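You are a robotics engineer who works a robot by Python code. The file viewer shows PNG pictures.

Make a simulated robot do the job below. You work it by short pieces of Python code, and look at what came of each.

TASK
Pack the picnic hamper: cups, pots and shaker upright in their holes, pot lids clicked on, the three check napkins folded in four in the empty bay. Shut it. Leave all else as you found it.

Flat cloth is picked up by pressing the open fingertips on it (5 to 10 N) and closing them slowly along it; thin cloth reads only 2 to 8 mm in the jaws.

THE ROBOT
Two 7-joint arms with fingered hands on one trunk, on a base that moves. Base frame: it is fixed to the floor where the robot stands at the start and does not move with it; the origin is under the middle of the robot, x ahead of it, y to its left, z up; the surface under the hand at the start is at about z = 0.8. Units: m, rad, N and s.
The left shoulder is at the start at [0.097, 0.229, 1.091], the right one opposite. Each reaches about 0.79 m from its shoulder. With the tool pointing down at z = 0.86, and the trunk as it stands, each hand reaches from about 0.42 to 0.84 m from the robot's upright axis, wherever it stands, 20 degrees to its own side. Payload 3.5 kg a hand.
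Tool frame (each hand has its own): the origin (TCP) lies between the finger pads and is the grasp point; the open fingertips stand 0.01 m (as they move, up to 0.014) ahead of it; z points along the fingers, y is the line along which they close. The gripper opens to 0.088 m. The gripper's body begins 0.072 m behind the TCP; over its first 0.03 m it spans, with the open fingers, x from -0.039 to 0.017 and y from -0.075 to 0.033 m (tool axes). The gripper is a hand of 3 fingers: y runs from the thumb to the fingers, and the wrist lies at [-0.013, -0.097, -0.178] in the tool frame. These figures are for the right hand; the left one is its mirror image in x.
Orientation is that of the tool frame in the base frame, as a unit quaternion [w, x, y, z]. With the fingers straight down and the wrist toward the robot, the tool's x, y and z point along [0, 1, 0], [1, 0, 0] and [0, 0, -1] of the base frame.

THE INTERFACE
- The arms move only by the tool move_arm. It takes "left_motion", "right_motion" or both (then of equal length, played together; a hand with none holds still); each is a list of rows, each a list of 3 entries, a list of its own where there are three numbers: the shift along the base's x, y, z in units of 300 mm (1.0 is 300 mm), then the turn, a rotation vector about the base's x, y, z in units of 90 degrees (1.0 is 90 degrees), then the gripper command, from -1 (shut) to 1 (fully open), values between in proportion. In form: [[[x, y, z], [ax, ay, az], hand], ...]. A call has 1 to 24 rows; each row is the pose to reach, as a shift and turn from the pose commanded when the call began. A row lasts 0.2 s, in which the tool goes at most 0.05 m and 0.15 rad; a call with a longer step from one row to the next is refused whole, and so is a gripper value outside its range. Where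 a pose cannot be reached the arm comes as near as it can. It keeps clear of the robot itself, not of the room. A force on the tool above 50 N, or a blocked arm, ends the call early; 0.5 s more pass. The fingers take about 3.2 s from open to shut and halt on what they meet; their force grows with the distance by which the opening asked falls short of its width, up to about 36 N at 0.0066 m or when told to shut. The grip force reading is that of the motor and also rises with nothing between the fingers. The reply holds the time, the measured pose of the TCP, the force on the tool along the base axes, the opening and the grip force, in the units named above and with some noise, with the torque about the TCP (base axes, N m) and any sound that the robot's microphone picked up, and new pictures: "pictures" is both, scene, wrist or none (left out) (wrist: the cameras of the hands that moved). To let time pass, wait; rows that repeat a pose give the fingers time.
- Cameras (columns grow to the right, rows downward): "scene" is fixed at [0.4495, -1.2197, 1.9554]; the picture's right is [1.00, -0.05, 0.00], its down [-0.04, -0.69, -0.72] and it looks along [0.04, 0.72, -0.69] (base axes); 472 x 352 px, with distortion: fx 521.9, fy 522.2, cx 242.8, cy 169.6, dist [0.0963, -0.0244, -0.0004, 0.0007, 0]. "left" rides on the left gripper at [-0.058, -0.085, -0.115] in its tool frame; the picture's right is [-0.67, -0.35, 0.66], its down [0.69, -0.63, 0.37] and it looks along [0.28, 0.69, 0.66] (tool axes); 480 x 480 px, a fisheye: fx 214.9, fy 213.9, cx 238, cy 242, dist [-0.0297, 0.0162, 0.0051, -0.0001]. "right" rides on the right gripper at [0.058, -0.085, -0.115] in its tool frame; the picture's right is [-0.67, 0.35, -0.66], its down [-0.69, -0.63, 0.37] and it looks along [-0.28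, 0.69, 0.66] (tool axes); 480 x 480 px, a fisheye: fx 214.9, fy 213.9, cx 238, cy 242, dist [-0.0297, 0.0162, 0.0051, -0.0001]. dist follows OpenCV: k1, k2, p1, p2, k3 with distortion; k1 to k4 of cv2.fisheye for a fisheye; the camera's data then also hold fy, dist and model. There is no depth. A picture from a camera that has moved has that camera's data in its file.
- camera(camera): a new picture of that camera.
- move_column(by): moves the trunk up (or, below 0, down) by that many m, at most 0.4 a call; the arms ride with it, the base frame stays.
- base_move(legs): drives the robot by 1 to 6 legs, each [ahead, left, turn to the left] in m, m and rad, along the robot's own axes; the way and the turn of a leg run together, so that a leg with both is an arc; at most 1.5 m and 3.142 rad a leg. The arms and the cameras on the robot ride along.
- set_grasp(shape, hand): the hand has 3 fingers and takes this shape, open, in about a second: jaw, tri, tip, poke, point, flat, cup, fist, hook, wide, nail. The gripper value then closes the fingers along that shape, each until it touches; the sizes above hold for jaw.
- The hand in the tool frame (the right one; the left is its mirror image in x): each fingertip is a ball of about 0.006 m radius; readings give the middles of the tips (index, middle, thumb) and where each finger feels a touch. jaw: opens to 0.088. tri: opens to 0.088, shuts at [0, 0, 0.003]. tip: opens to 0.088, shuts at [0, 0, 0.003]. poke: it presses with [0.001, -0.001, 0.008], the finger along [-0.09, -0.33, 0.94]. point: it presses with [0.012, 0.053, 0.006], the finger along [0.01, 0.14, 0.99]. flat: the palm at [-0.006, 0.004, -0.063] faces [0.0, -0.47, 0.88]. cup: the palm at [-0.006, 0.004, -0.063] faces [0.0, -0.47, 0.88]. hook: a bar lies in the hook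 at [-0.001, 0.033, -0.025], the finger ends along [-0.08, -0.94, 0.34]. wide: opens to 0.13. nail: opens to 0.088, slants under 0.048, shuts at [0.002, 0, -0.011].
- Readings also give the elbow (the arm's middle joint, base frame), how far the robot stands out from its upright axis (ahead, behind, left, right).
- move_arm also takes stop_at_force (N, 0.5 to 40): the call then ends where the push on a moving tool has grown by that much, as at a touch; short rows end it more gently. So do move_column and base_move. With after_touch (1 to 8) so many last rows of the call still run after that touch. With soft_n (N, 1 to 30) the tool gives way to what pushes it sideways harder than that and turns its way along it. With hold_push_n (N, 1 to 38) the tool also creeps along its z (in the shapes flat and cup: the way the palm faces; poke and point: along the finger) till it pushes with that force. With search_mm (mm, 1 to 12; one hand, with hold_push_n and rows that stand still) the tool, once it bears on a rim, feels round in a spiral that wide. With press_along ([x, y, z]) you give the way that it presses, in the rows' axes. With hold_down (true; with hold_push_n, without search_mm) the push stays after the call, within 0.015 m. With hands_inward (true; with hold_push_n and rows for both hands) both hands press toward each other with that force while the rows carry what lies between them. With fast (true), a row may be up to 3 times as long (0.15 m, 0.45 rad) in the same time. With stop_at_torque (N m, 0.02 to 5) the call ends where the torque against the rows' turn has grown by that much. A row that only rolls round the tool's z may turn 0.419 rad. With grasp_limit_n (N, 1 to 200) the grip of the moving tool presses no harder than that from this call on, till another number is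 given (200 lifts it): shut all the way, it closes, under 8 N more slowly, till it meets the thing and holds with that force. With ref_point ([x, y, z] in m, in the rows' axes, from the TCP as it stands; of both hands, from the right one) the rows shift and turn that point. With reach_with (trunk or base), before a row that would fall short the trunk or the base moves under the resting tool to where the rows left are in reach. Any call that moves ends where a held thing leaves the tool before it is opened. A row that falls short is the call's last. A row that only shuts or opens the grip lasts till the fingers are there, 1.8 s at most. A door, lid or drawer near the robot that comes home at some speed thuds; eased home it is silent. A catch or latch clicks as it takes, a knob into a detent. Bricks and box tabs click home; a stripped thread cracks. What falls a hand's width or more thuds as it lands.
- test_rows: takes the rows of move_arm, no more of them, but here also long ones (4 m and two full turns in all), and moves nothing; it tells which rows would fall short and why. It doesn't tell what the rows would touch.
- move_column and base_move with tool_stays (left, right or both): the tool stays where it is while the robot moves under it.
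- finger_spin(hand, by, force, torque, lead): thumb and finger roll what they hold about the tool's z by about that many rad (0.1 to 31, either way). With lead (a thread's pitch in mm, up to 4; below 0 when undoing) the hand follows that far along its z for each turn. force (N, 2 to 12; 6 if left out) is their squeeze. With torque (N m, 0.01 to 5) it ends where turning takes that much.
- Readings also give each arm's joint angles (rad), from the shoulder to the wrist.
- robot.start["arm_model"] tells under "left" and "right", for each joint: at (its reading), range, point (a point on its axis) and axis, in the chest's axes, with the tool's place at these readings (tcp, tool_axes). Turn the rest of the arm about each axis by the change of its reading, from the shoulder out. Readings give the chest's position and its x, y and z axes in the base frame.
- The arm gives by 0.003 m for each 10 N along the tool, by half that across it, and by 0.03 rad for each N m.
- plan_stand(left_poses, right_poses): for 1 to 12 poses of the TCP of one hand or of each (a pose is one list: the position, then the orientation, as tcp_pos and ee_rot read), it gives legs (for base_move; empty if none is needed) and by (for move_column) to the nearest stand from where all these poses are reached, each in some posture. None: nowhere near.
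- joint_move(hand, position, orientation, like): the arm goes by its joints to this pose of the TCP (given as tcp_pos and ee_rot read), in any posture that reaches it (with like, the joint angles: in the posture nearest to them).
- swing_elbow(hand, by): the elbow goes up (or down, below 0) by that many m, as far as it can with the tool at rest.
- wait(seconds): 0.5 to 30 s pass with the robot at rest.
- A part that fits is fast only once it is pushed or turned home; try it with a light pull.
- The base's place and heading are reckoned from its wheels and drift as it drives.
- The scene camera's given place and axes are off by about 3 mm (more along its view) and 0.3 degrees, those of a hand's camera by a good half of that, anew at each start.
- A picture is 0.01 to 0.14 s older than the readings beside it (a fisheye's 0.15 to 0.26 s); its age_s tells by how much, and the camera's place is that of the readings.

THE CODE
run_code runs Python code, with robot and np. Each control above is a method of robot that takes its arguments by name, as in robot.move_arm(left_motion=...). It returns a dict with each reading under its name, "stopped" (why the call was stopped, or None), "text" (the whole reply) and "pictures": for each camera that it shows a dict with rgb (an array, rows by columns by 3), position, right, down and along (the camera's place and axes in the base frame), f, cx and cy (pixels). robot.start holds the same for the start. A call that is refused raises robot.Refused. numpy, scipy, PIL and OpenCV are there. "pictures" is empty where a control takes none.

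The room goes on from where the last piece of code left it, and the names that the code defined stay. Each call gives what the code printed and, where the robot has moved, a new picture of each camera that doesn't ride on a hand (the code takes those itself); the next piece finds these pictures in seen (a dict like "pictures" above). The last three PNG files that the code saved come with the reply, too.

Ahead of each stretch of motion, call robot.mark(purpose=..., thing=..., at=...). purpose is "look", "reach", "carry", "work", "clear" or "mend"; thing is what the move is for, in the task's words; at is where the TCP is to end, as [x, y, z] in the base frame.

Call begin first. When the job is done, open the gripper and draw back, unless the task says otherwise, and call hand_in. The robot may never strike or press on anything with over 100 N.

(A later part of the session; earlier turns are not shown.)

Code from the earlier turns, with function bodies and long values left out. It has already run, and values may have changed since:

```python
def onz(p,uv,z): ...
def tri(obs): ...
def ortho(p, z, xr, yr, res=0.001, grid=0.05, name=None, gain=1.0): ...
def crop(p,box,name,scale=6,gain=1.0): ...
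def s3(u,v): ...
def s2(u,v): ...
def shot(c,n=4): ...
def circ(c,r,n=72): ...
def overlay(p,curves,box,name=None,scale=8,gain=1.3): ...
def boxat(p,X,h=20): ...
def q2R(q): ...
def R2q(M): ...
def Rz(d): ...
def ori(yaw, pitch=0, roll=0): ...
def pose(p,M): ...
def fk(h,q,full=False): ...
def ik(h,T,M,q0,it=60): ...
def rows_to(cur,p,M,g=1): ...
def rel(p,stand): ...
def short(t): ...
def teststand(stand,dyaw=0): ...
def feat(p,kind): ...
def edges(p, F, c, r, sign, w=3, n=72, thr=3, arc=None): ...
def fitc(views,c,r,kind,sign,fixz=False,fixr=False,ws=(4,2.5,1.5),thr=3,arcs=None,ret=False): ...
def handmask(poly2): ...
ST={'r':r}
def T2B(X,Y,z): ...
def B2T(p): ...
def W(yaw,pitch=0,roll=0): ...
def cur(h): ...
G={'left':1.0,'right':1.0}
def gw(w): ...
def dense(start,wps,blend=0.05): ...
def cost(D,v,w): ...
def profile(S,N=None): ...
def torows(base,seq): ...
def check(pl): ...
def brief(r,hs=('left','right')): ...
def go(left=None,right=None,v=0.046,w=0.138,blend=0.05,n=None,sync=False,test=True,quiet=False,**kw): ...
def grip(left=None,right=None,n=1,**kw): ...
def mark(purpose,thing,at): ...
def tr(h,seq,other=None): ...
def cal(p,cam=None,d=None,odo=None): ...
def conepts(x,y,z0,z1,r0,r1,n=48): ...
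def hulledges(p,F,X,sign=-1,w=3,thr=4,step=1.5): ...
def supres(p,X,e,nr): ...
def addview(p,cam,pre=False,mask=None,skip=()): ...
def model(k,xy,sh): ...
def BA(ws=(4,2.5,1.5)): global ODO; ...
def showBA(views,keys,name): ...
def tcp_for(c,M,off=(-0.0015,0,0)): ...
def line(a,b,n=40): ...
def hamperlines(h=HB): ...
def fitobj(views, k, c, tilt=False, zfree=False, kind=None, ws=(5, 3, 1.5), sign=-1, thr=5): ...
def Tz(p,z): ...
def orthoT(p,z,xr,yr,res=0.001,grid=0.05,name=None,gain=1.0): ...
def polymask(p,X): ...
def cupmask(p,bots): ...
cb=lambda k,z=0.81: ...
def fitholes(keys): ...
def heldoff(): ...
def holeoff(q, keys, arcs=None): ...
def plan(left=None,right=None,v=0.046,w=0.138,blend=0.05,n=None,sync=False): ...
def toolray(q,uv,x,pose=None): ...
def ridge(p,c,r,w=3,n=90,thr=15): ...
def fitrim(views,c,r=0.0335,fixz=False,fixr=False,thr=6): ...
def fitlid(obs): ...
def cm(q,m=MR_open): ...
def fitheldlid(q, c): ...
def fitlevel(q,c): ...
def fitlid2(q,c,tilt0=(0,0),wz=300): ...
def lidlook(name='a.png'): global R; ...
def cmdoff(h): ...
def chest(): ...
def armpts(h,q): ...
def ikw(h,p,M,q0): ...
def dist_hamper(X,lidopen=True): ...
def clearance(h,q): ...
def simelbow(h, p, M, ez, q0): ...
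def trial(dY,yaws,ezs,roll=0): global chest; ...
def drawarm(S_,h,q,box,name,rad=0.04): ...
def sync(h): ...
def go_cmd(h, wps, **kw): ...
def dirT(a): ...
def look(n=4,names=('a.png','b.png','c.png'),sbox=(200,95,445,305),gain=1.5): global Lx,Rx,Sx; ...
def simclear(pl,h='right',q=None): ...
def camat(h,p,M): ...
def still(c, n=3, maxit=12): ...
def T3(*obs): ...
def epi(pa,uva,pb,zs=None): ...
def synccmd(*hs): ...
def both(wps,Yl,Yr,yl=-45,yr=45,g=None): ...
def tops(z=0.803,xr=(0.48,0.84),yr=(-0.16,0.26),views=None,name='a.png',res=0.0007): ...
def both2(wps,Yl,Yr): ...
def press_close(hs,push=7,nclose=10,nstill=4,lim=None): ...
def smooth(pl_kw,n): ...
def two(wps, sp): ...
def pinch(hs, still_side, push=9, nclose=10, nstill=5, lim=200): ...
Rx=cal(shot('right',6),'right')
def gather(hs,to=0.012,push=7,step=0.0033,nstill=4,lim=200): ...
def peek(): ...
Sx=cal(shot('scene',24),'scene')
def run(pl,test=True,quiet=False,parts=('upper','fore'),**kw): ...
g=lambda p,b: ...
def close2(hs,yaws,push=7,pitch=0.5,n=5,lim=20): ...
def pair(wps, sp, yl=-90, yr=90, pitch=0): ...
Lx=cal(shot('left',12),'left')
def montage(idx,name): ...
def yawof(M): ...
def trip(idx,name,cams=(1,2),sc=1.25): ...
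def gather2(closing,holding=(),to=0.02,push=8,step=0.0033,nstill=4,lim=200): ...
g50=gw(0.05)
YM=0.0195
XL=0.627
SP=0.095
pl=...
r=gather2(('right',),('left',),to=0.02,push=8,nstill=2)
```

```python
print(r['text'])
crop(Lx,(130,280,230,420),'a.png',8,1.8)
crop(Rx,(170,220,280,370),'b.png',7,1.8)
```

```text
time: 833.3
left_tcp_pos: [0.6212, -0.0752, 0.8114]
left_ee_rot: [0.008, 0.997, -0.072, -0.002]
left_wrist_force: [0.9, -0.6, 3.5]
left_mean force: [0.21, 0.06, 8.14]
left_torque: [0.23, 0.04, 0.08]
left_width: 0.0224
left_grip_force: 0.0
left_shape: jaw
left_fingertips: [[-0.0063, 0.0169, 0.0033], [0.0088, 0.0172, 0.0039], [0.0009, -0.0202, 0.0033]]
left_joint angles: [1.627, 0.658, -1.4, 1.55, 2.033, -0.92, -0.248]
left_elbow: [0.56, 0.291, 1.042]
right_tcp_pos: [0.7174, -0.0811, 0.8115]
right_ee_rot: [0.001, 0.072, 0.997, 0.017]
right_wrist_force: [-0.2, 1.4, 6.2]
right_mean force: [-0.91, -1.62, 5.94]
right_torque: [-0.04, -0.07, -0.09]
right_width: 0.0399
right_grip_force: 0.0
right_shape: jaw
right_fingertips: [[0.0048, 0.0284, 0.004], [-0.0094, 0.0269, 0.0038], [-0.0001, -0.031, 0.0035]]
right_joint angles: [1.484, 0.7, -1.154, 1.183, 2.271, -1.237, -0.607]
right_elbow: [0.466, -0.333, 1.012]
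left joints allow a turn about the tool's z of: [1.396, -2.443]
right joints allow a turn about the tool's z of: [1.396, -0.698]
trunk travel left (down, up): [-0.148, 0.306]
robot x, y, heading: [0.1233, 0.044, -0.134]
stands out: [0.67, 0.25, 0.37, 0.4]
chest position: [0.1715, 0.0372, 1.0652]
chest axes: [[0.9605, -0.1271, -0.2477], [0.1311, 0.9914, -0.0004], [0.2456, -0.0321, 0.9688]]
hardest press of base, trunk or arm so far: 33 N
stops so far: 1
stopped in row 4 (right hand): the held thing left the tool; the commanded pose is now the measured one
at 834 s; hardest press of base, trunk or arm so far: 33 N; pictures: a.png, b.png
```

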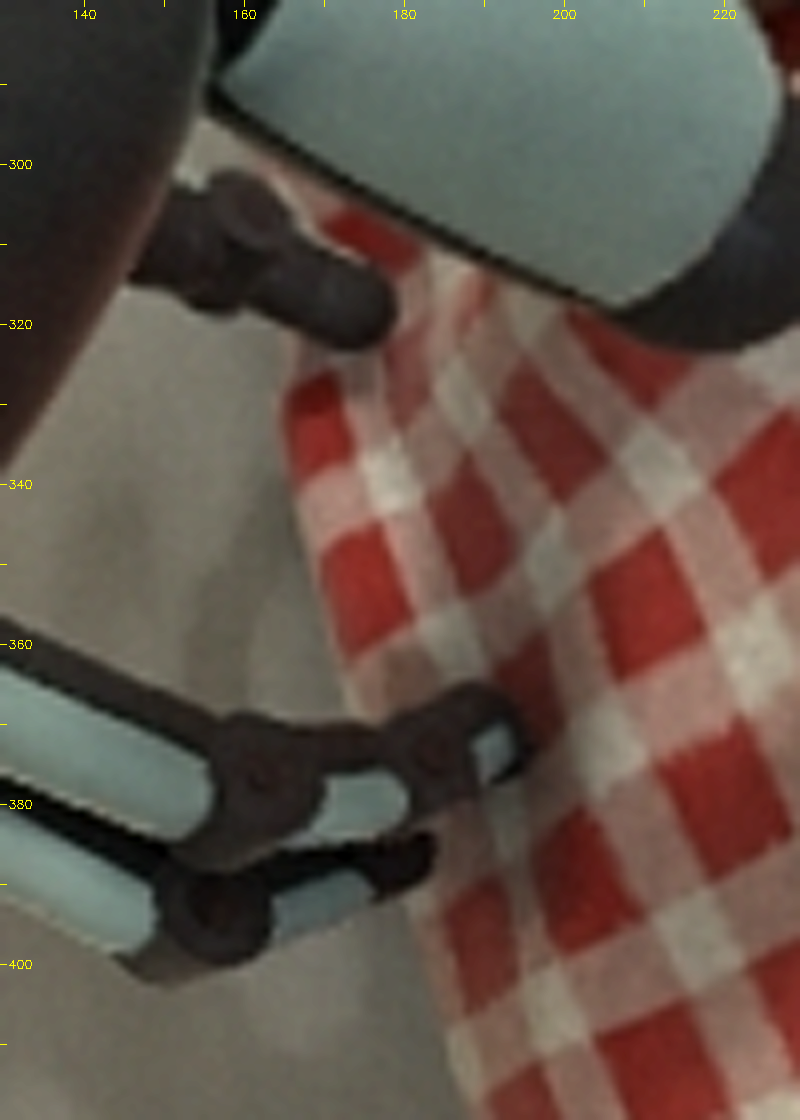

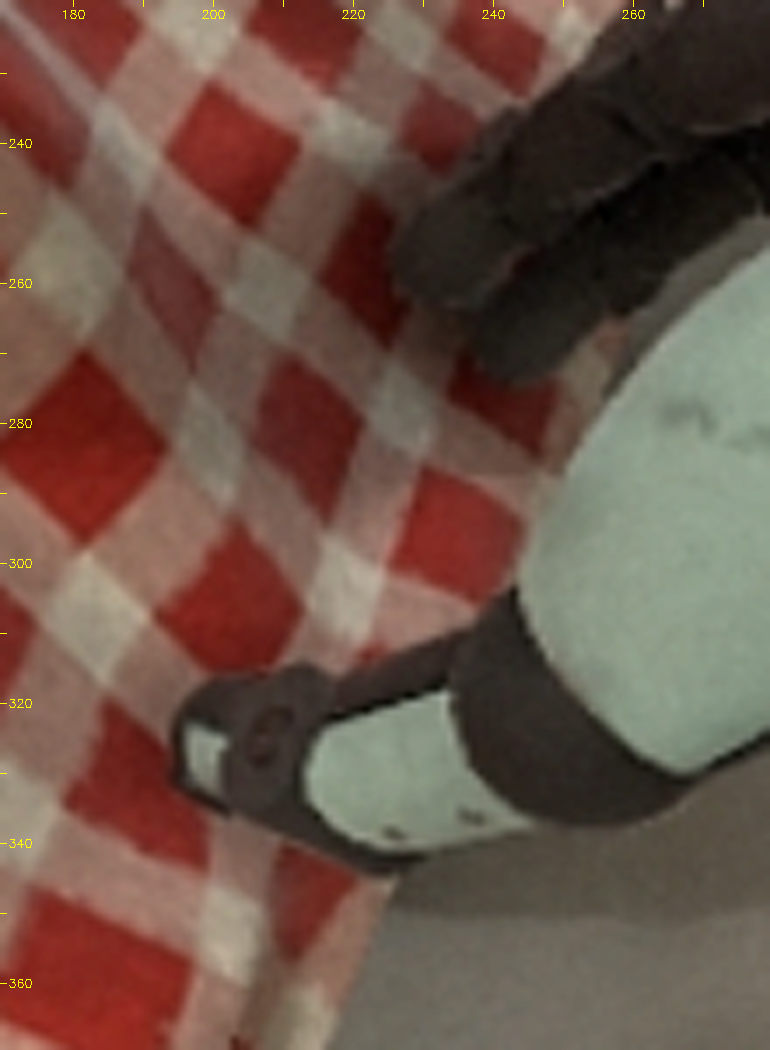

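```python
p,M=cur('right'); pL,ML=cur('left')
pl=dict(right=[(p,M,gw(w)) for w in (0.04,0.033,0.026,0.02,0.02)],left=[(pL,ML,gw(w)) for w in (0.022,0.022,0.022,0.018,0.018)])
r=run(pl,test=False,hold_push_n=8,grasp_limit_n=200)
print(r['left_fingertips'],r['right_fingertips'])
synccmd('left','right')
look(4,names=(None,None,None))
crop(Lx,(120,170,360,410),'a.png',4,1.5)
crop(Rx,(60,150,300,390),'b.png',4,1.5)
```

```text
t=836.9 stopped=None
 right p=[ 0.7171 -0.0815  0.8108] T=[0.7213 0.0241 0.8108] F=[ 0.9  2.  11.4] w=0.0206 gf=0.0 elbowT=[ 0.51 -0.26  1.01] q=[ 1.48  0.7  -1.15  1.18  2.27 -1.24 -0.61]
 left p=[ 0.6207 -0.0763  0.8111] T=[0.6252 0.0152 0.8111] F=[-0.2 -1.9  9. ] w=0.0182 gf=0.0 elbowT=[0.51 0.37 1.04] q=[ 1.62  0.65 -1.4   1.54  2.03 -0.92 -0.25]
  left_mean force: [0.82, -0.92, 7.79]
  right_mean force: [0.08, -0.1, 7.11]
  left joints allow a turn about the tool's z of: [1.396, -2.443]
  right joints allow a turn about the tool's z of: [1.396, -0.698]
  hardest press of base, trunk or arm so far: 33 N
  stops so far: 1
[[-0.005, 0.017, 0.0041], [0.0092, 0.0153, 0.0035], [0.0001, -0.0158, 0.0031]] [[0.0057, 0.018, 0.0044], [-0.0093, 0.0162, 0.003], [0.0001, -0.0161, 0.0029]]
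at 837 s; hardest press of base, trunk or arm so far: 33 N; pictures: scene, a.png, b.png
```

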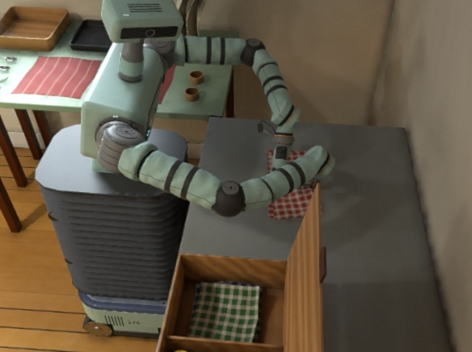

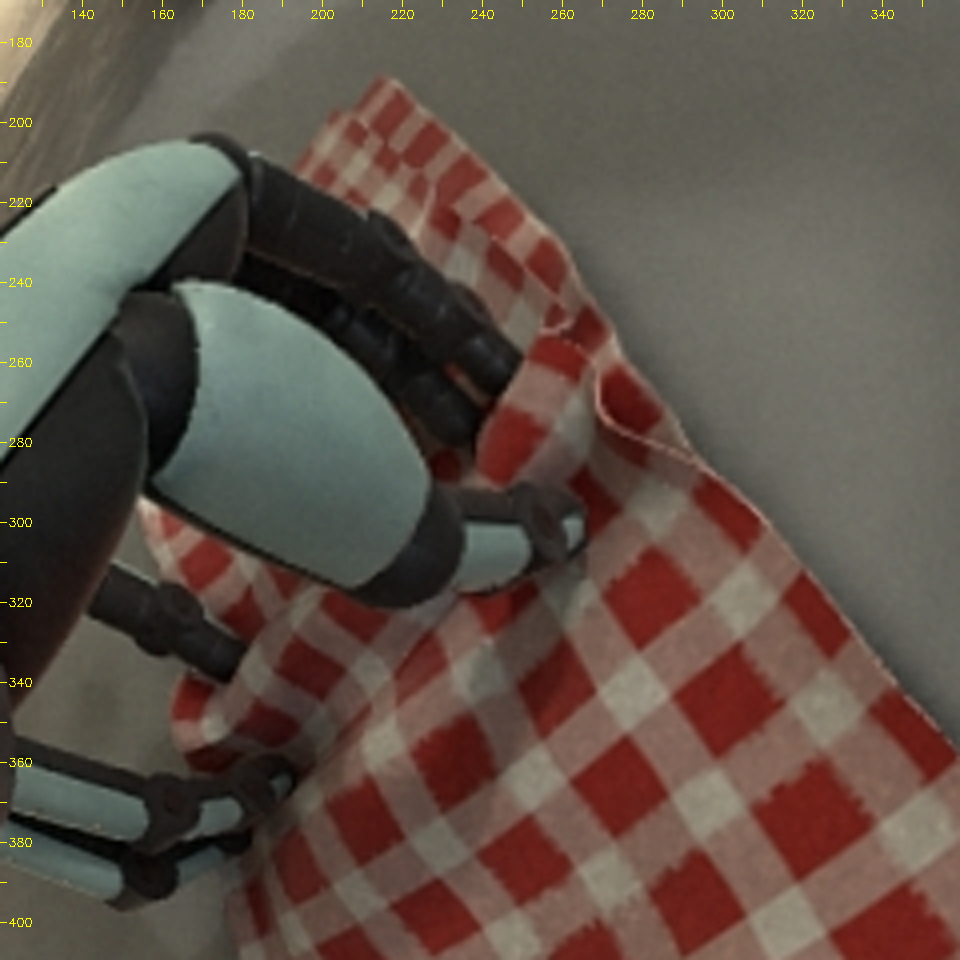

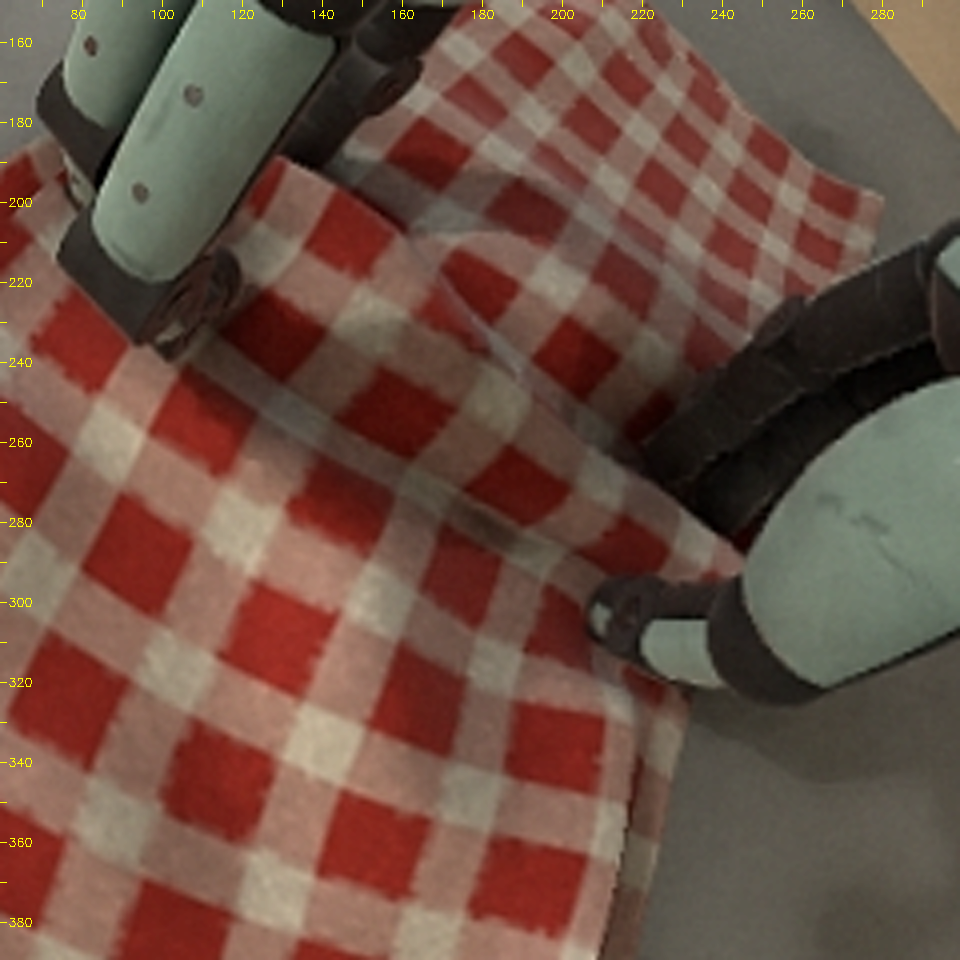

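```python
r=close2(('left','right'),dict(left=-90,right=90),lim=20)
synccmd('left','right')
print(r['stopped'])
look(4,names=(None,None,None))
crop(Lx,(120,170,360,410),'a.png',4,1.5)
crop(Rx,(60,150,300,390),'b.png',4,1.5)
```

```text
t=840.5 stopped=None
 left p=[ 0.6205 -0.0759  0.8097] T=[0.6249 0.0156 0.8097] F=[0.1 0.4 7. ] w=0.0049 gf=19.3 elbowT=[0.51 0.37 1.04] q=[ 1.62  0.65 -1.4   1.54  2.03 -0.92 -0.24]
 right p=[ 0.7167 -0.0829  0.8097] T=[0.7211 0.0227 0.8097] F=[-2.6 -0.6  5.4] w=0.0077 gf=20.3 elbowT=[ 0.51 -0.26  1.01] q=[ 1.49  0.69 -1.16  1.18  2.26 -1.25 -0.59]
  left_mean force: [2.19, -0.08, 6.19]
  right_mean force: [-1.82, -0.74, 6.64]
  left joints allow a turn about the tool's z of: [1.222, -2.443]
  right joints allow a turn about the tool's z of: [1.222, -0.698]
  hardest press of base, trunk or arm so far: 33 N
  stops so far: 1
left [[-0.0014, 0.0062, 0.0018], [0.0091, 0.0066, 0.002], [0.0031, -0.0042, 0.0008]]
right [[0.0018, 0.0061, 0.0014], [-0.0075, 0.0071, 0.0019], [-0.001, -0.0057, 0.0014]]
None
at 841 s; hardest press of base, trunk or arm so far: 33 N; pictures: scene, a.png, b.png
```

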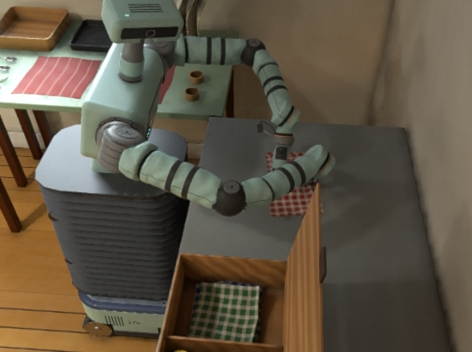

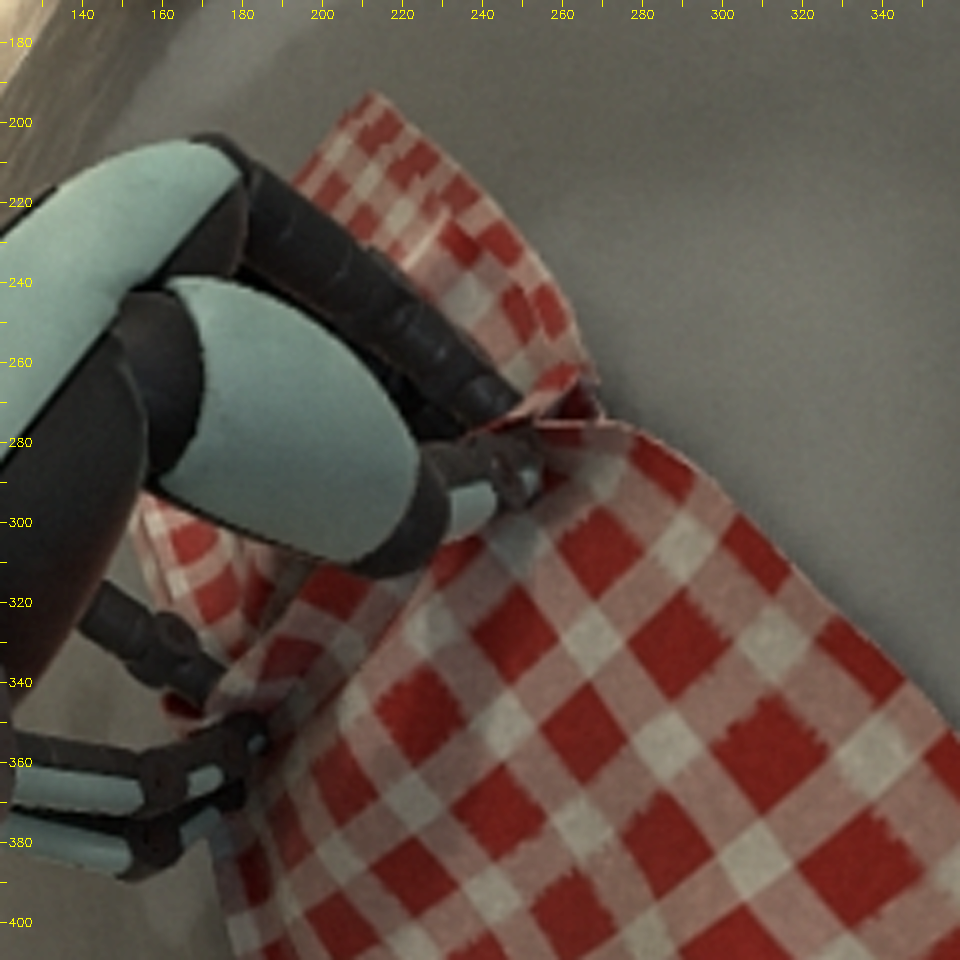

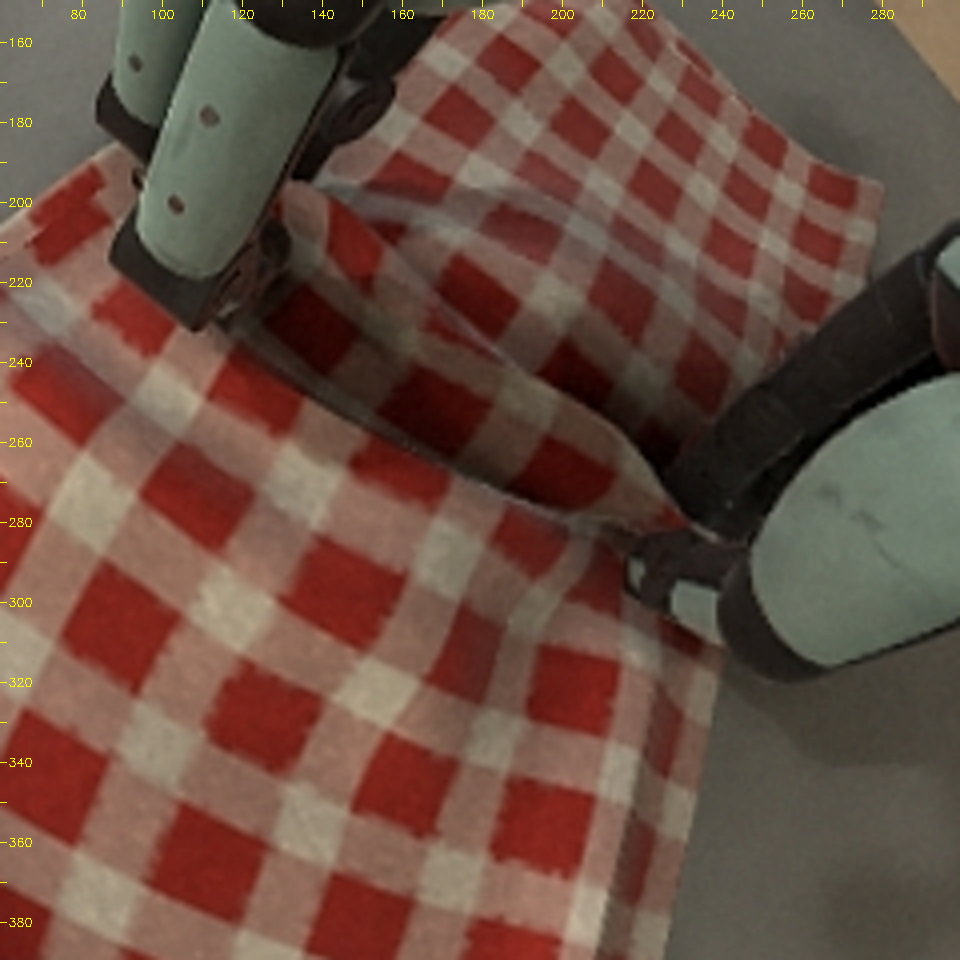

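```python
SP=0.096; Xm=0.673
mark('carry','red check napkin',T2B(0.53-SP/2,0.012,1.095))
pl=smooth(pair([(Xm,0.019,0.86),(Xm,0.019,0.93),(0.605,0.015,1.06),(0.53,0.012,1.095)],SP),16)
r=run(pl)
look(4)
```

```text
t=844.2 stopped=None
 left p=[ 0.4787 -0.0588  1.0958] T=[0.4822 0.0118 1.0958] F=[3.3 0.  1.9] w=0.0018 gf=20.2 elbowT=[0.46 0.39 1.23] q=[ 2.23  0.91 -1.22  1.93  2.48 -1.21  0.31]
 right p=[ 0.5732 -0.072   1.0949] T=[0.5776 0.0125 1.0949] F=[-1.9  1.4 -1.1] w=0.0000 gf=19.9 elbowT=[ 0.47 -0.33  1.18] q=[ 1.97  1.1  -1.07  1.76  2.62 -1.51  0.08]
  left joints allow a turn about the tool's z of: [0.698, -1.047]
  right joints allow a turn about the tool's z of: [1.396, -0.349]
  hardest press of base, trunk or arm so far: 33 N
  stops so far: 1
at 845 s; hardest press of base, trunk or arm so far: 33 N; pictures: scene, a.png, b.png, c.png
```

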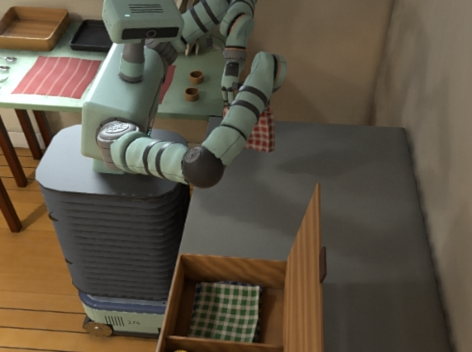

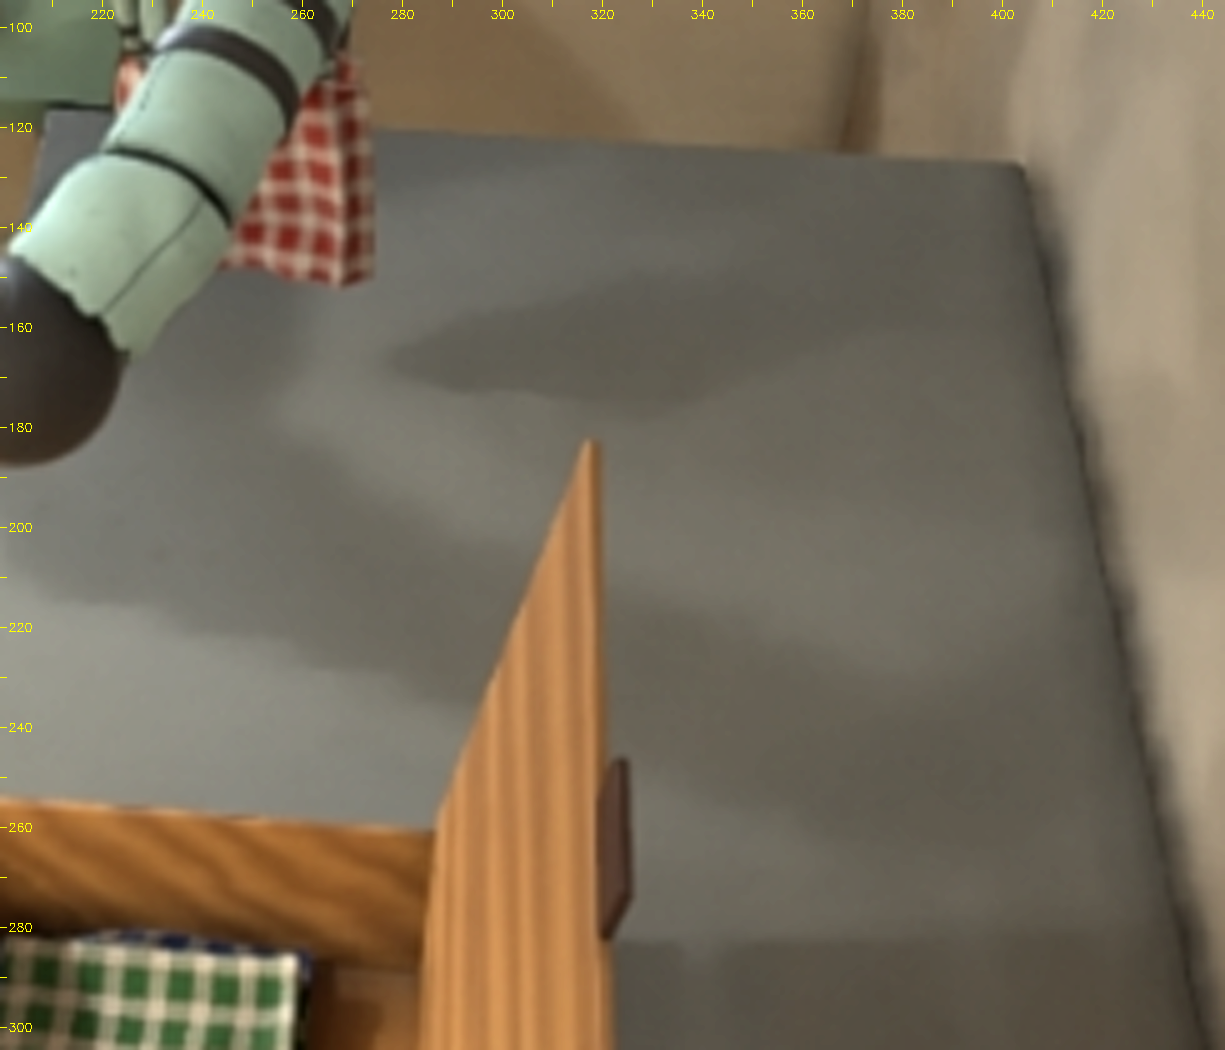

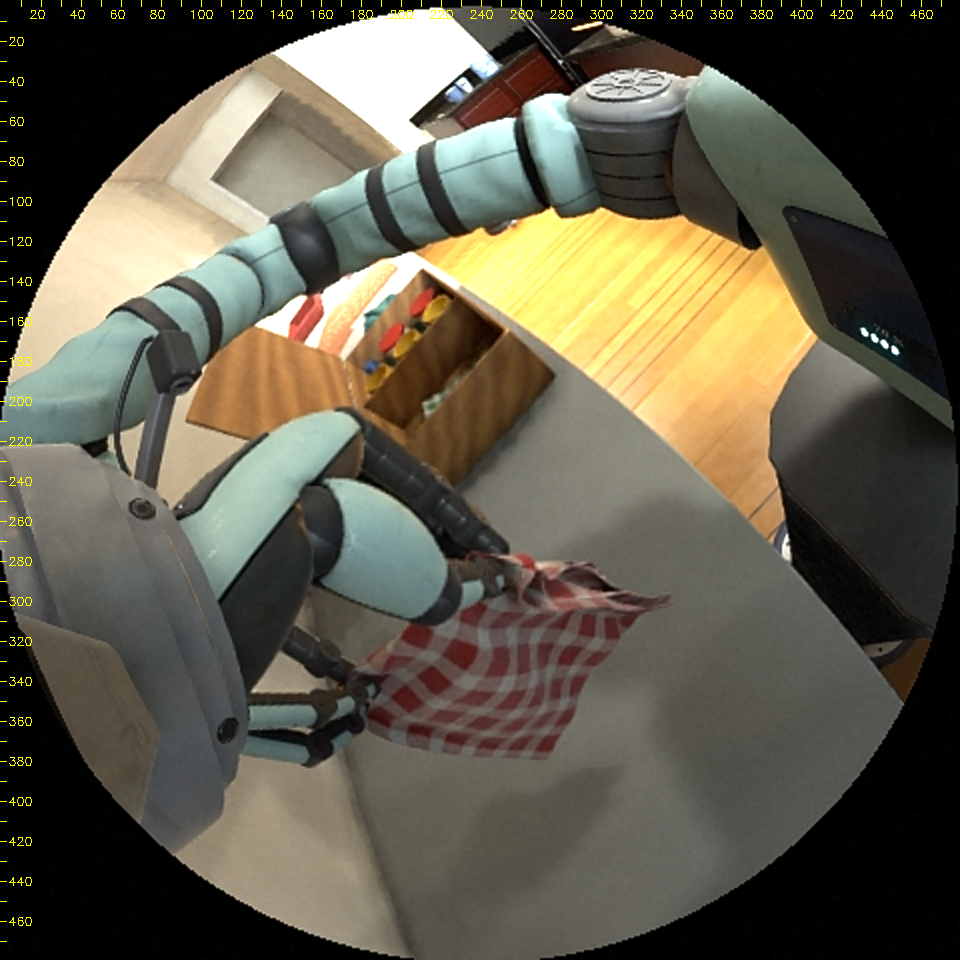

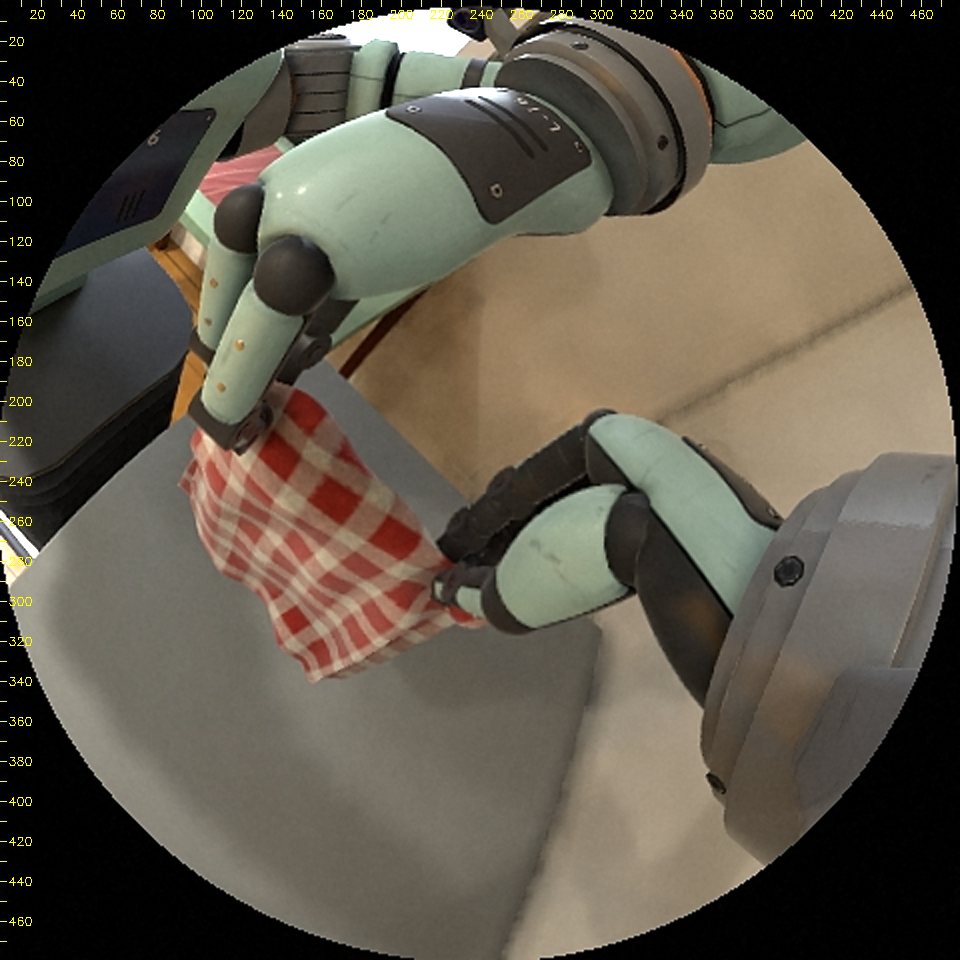

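```python
crop(Lx,(170,250,350,400),'c.png',6,1.8)
mark('carry','red check napkin',T2B(0.482,-0.418,1.095))
r=robot.base_move(legs=[[-0.004,-0.43,0]]); ST['r']=r; brief(r)
print(B2T(np.array([*r['robot x, y, heading'][:2],0])), r['robot x, y, heading'][2])
look(4,names=('a.png',None,None),sbox=(140,130,400,352))
tops(0.918,(0.36,0.70),(-0.66,-0.32),name='b.png',res=0.0005)
```

```text
t=847.7 stopped=None
 left p=[ 0.4133 -0.5013  1.0956] T=[ 0.4821 -0.4355  1.0956] F=[ 2.4 -0.4  2.2] w=0.0018 gf=20.5 elbowT=[ 0.46 -0.06  1.23] q=[ 2.23  0.91 -1.22  1.93  2.48 -1.21  0.31]
 right p=[ 0.5074 -0.5142  1.0948] T=[ 0.5771 -0.4346  1.0948] F=[-1.1 -0.3 -0.9] w=0.0000 gf=20.2 elbowT=[ 0.46 -0.78  1.18] q=[ 1.97  1.1  -1.07  1.76  2.62 -1.51  0.08]
  hardest press of base, trunk or arm so far: 33 N
  stops so far: 1
[ 0.11975553 -0.38998943  0.        ] -0.131
at 850 s; hardest press of base, trunk or arm so far: 33 N; pictures: scene, c.png, a.png, b.png
```

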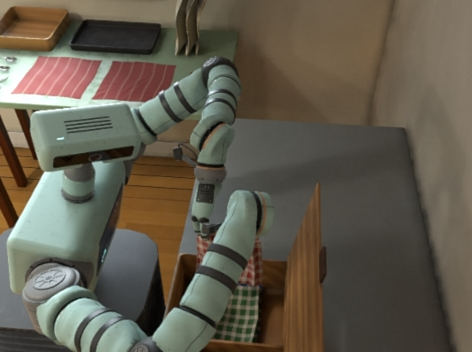

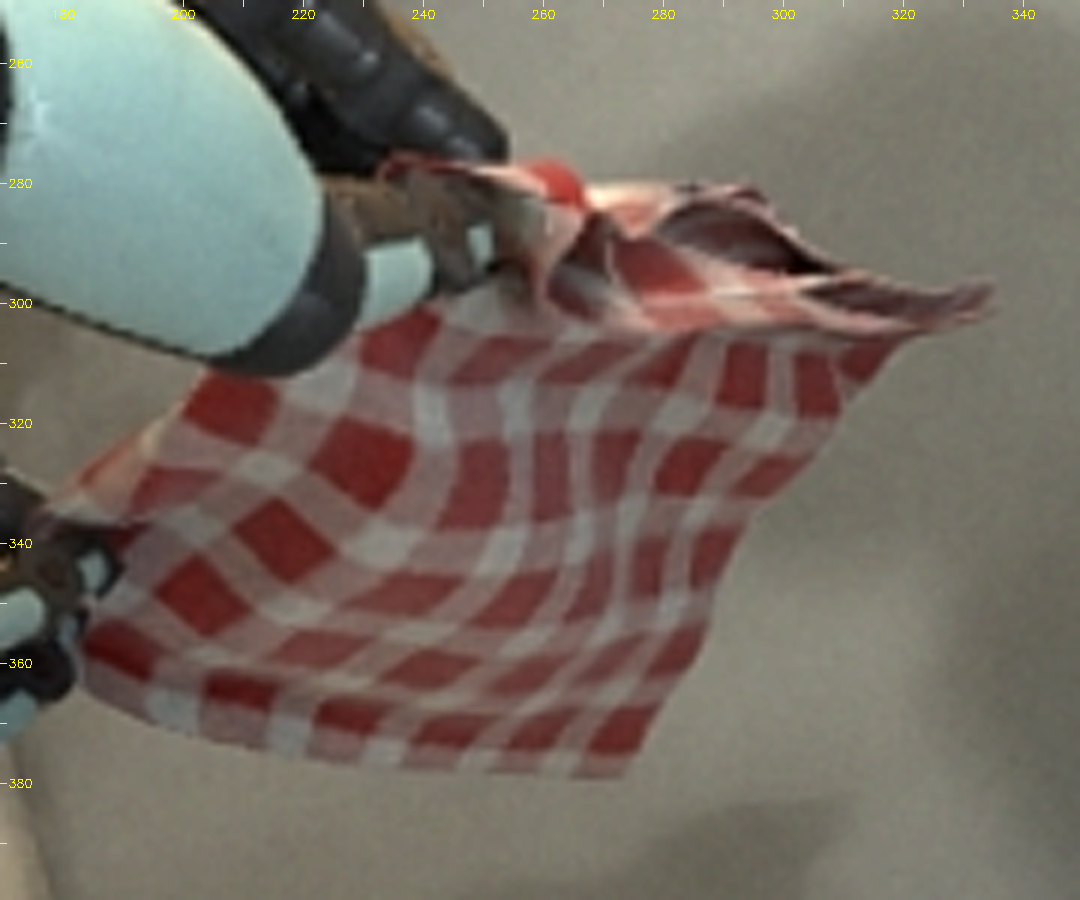

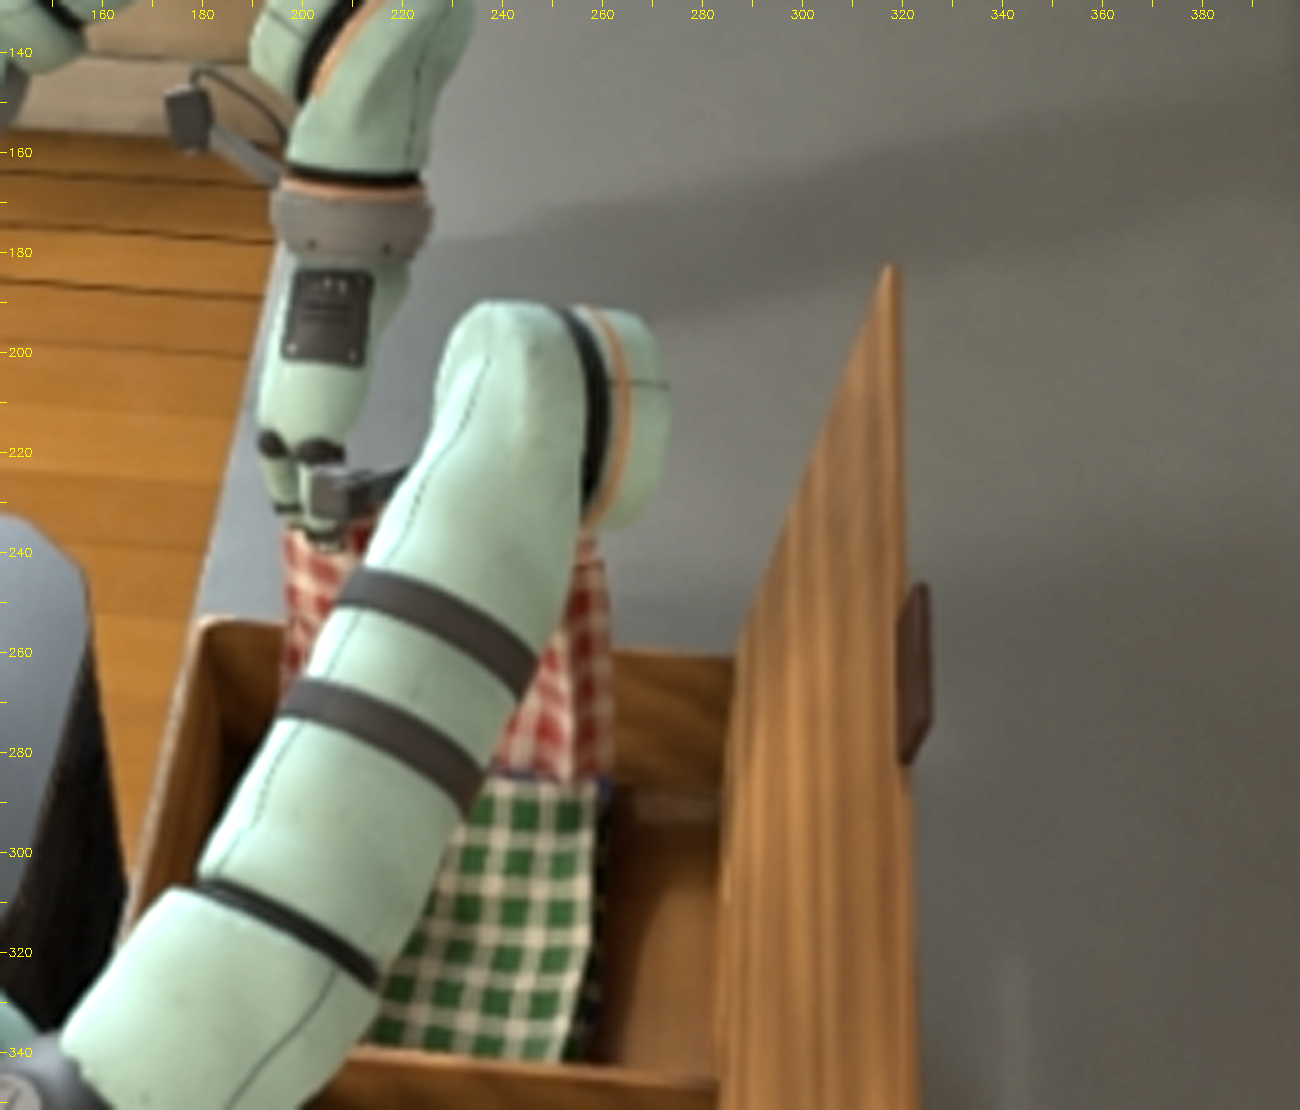

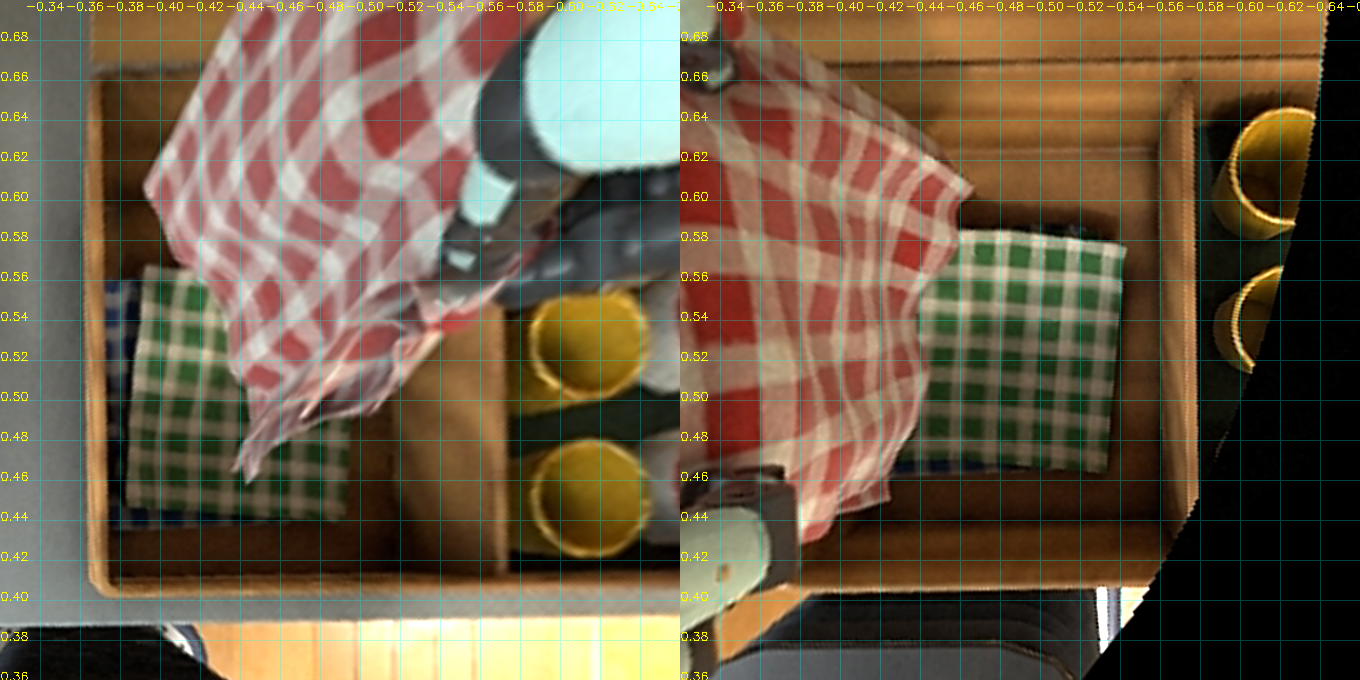

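```python
tops(0.828,(0.38,0.68),(-0.62,-0.32),name='a.png',res=0.0004)
crop(Lx,(170,220,370,420),'b.png',5,1.6)
crop(Rx,(70,170,270,370),'c.png',5,1.6)
print(B2T(onz(Sx,(262,285),0.94)), T3((Lx,(274,378)),(Rx,(157,339))))
```

```text
[ 0.60286292 -0.46128987  0.94      ] (array([ 0.666 , -0.4252,  0.7887]), [0.0208, 0.0208])
at 850 s; hardest press of base, trunk or arm so far: 33 N; pictures: a.png, b.png, c.png
```

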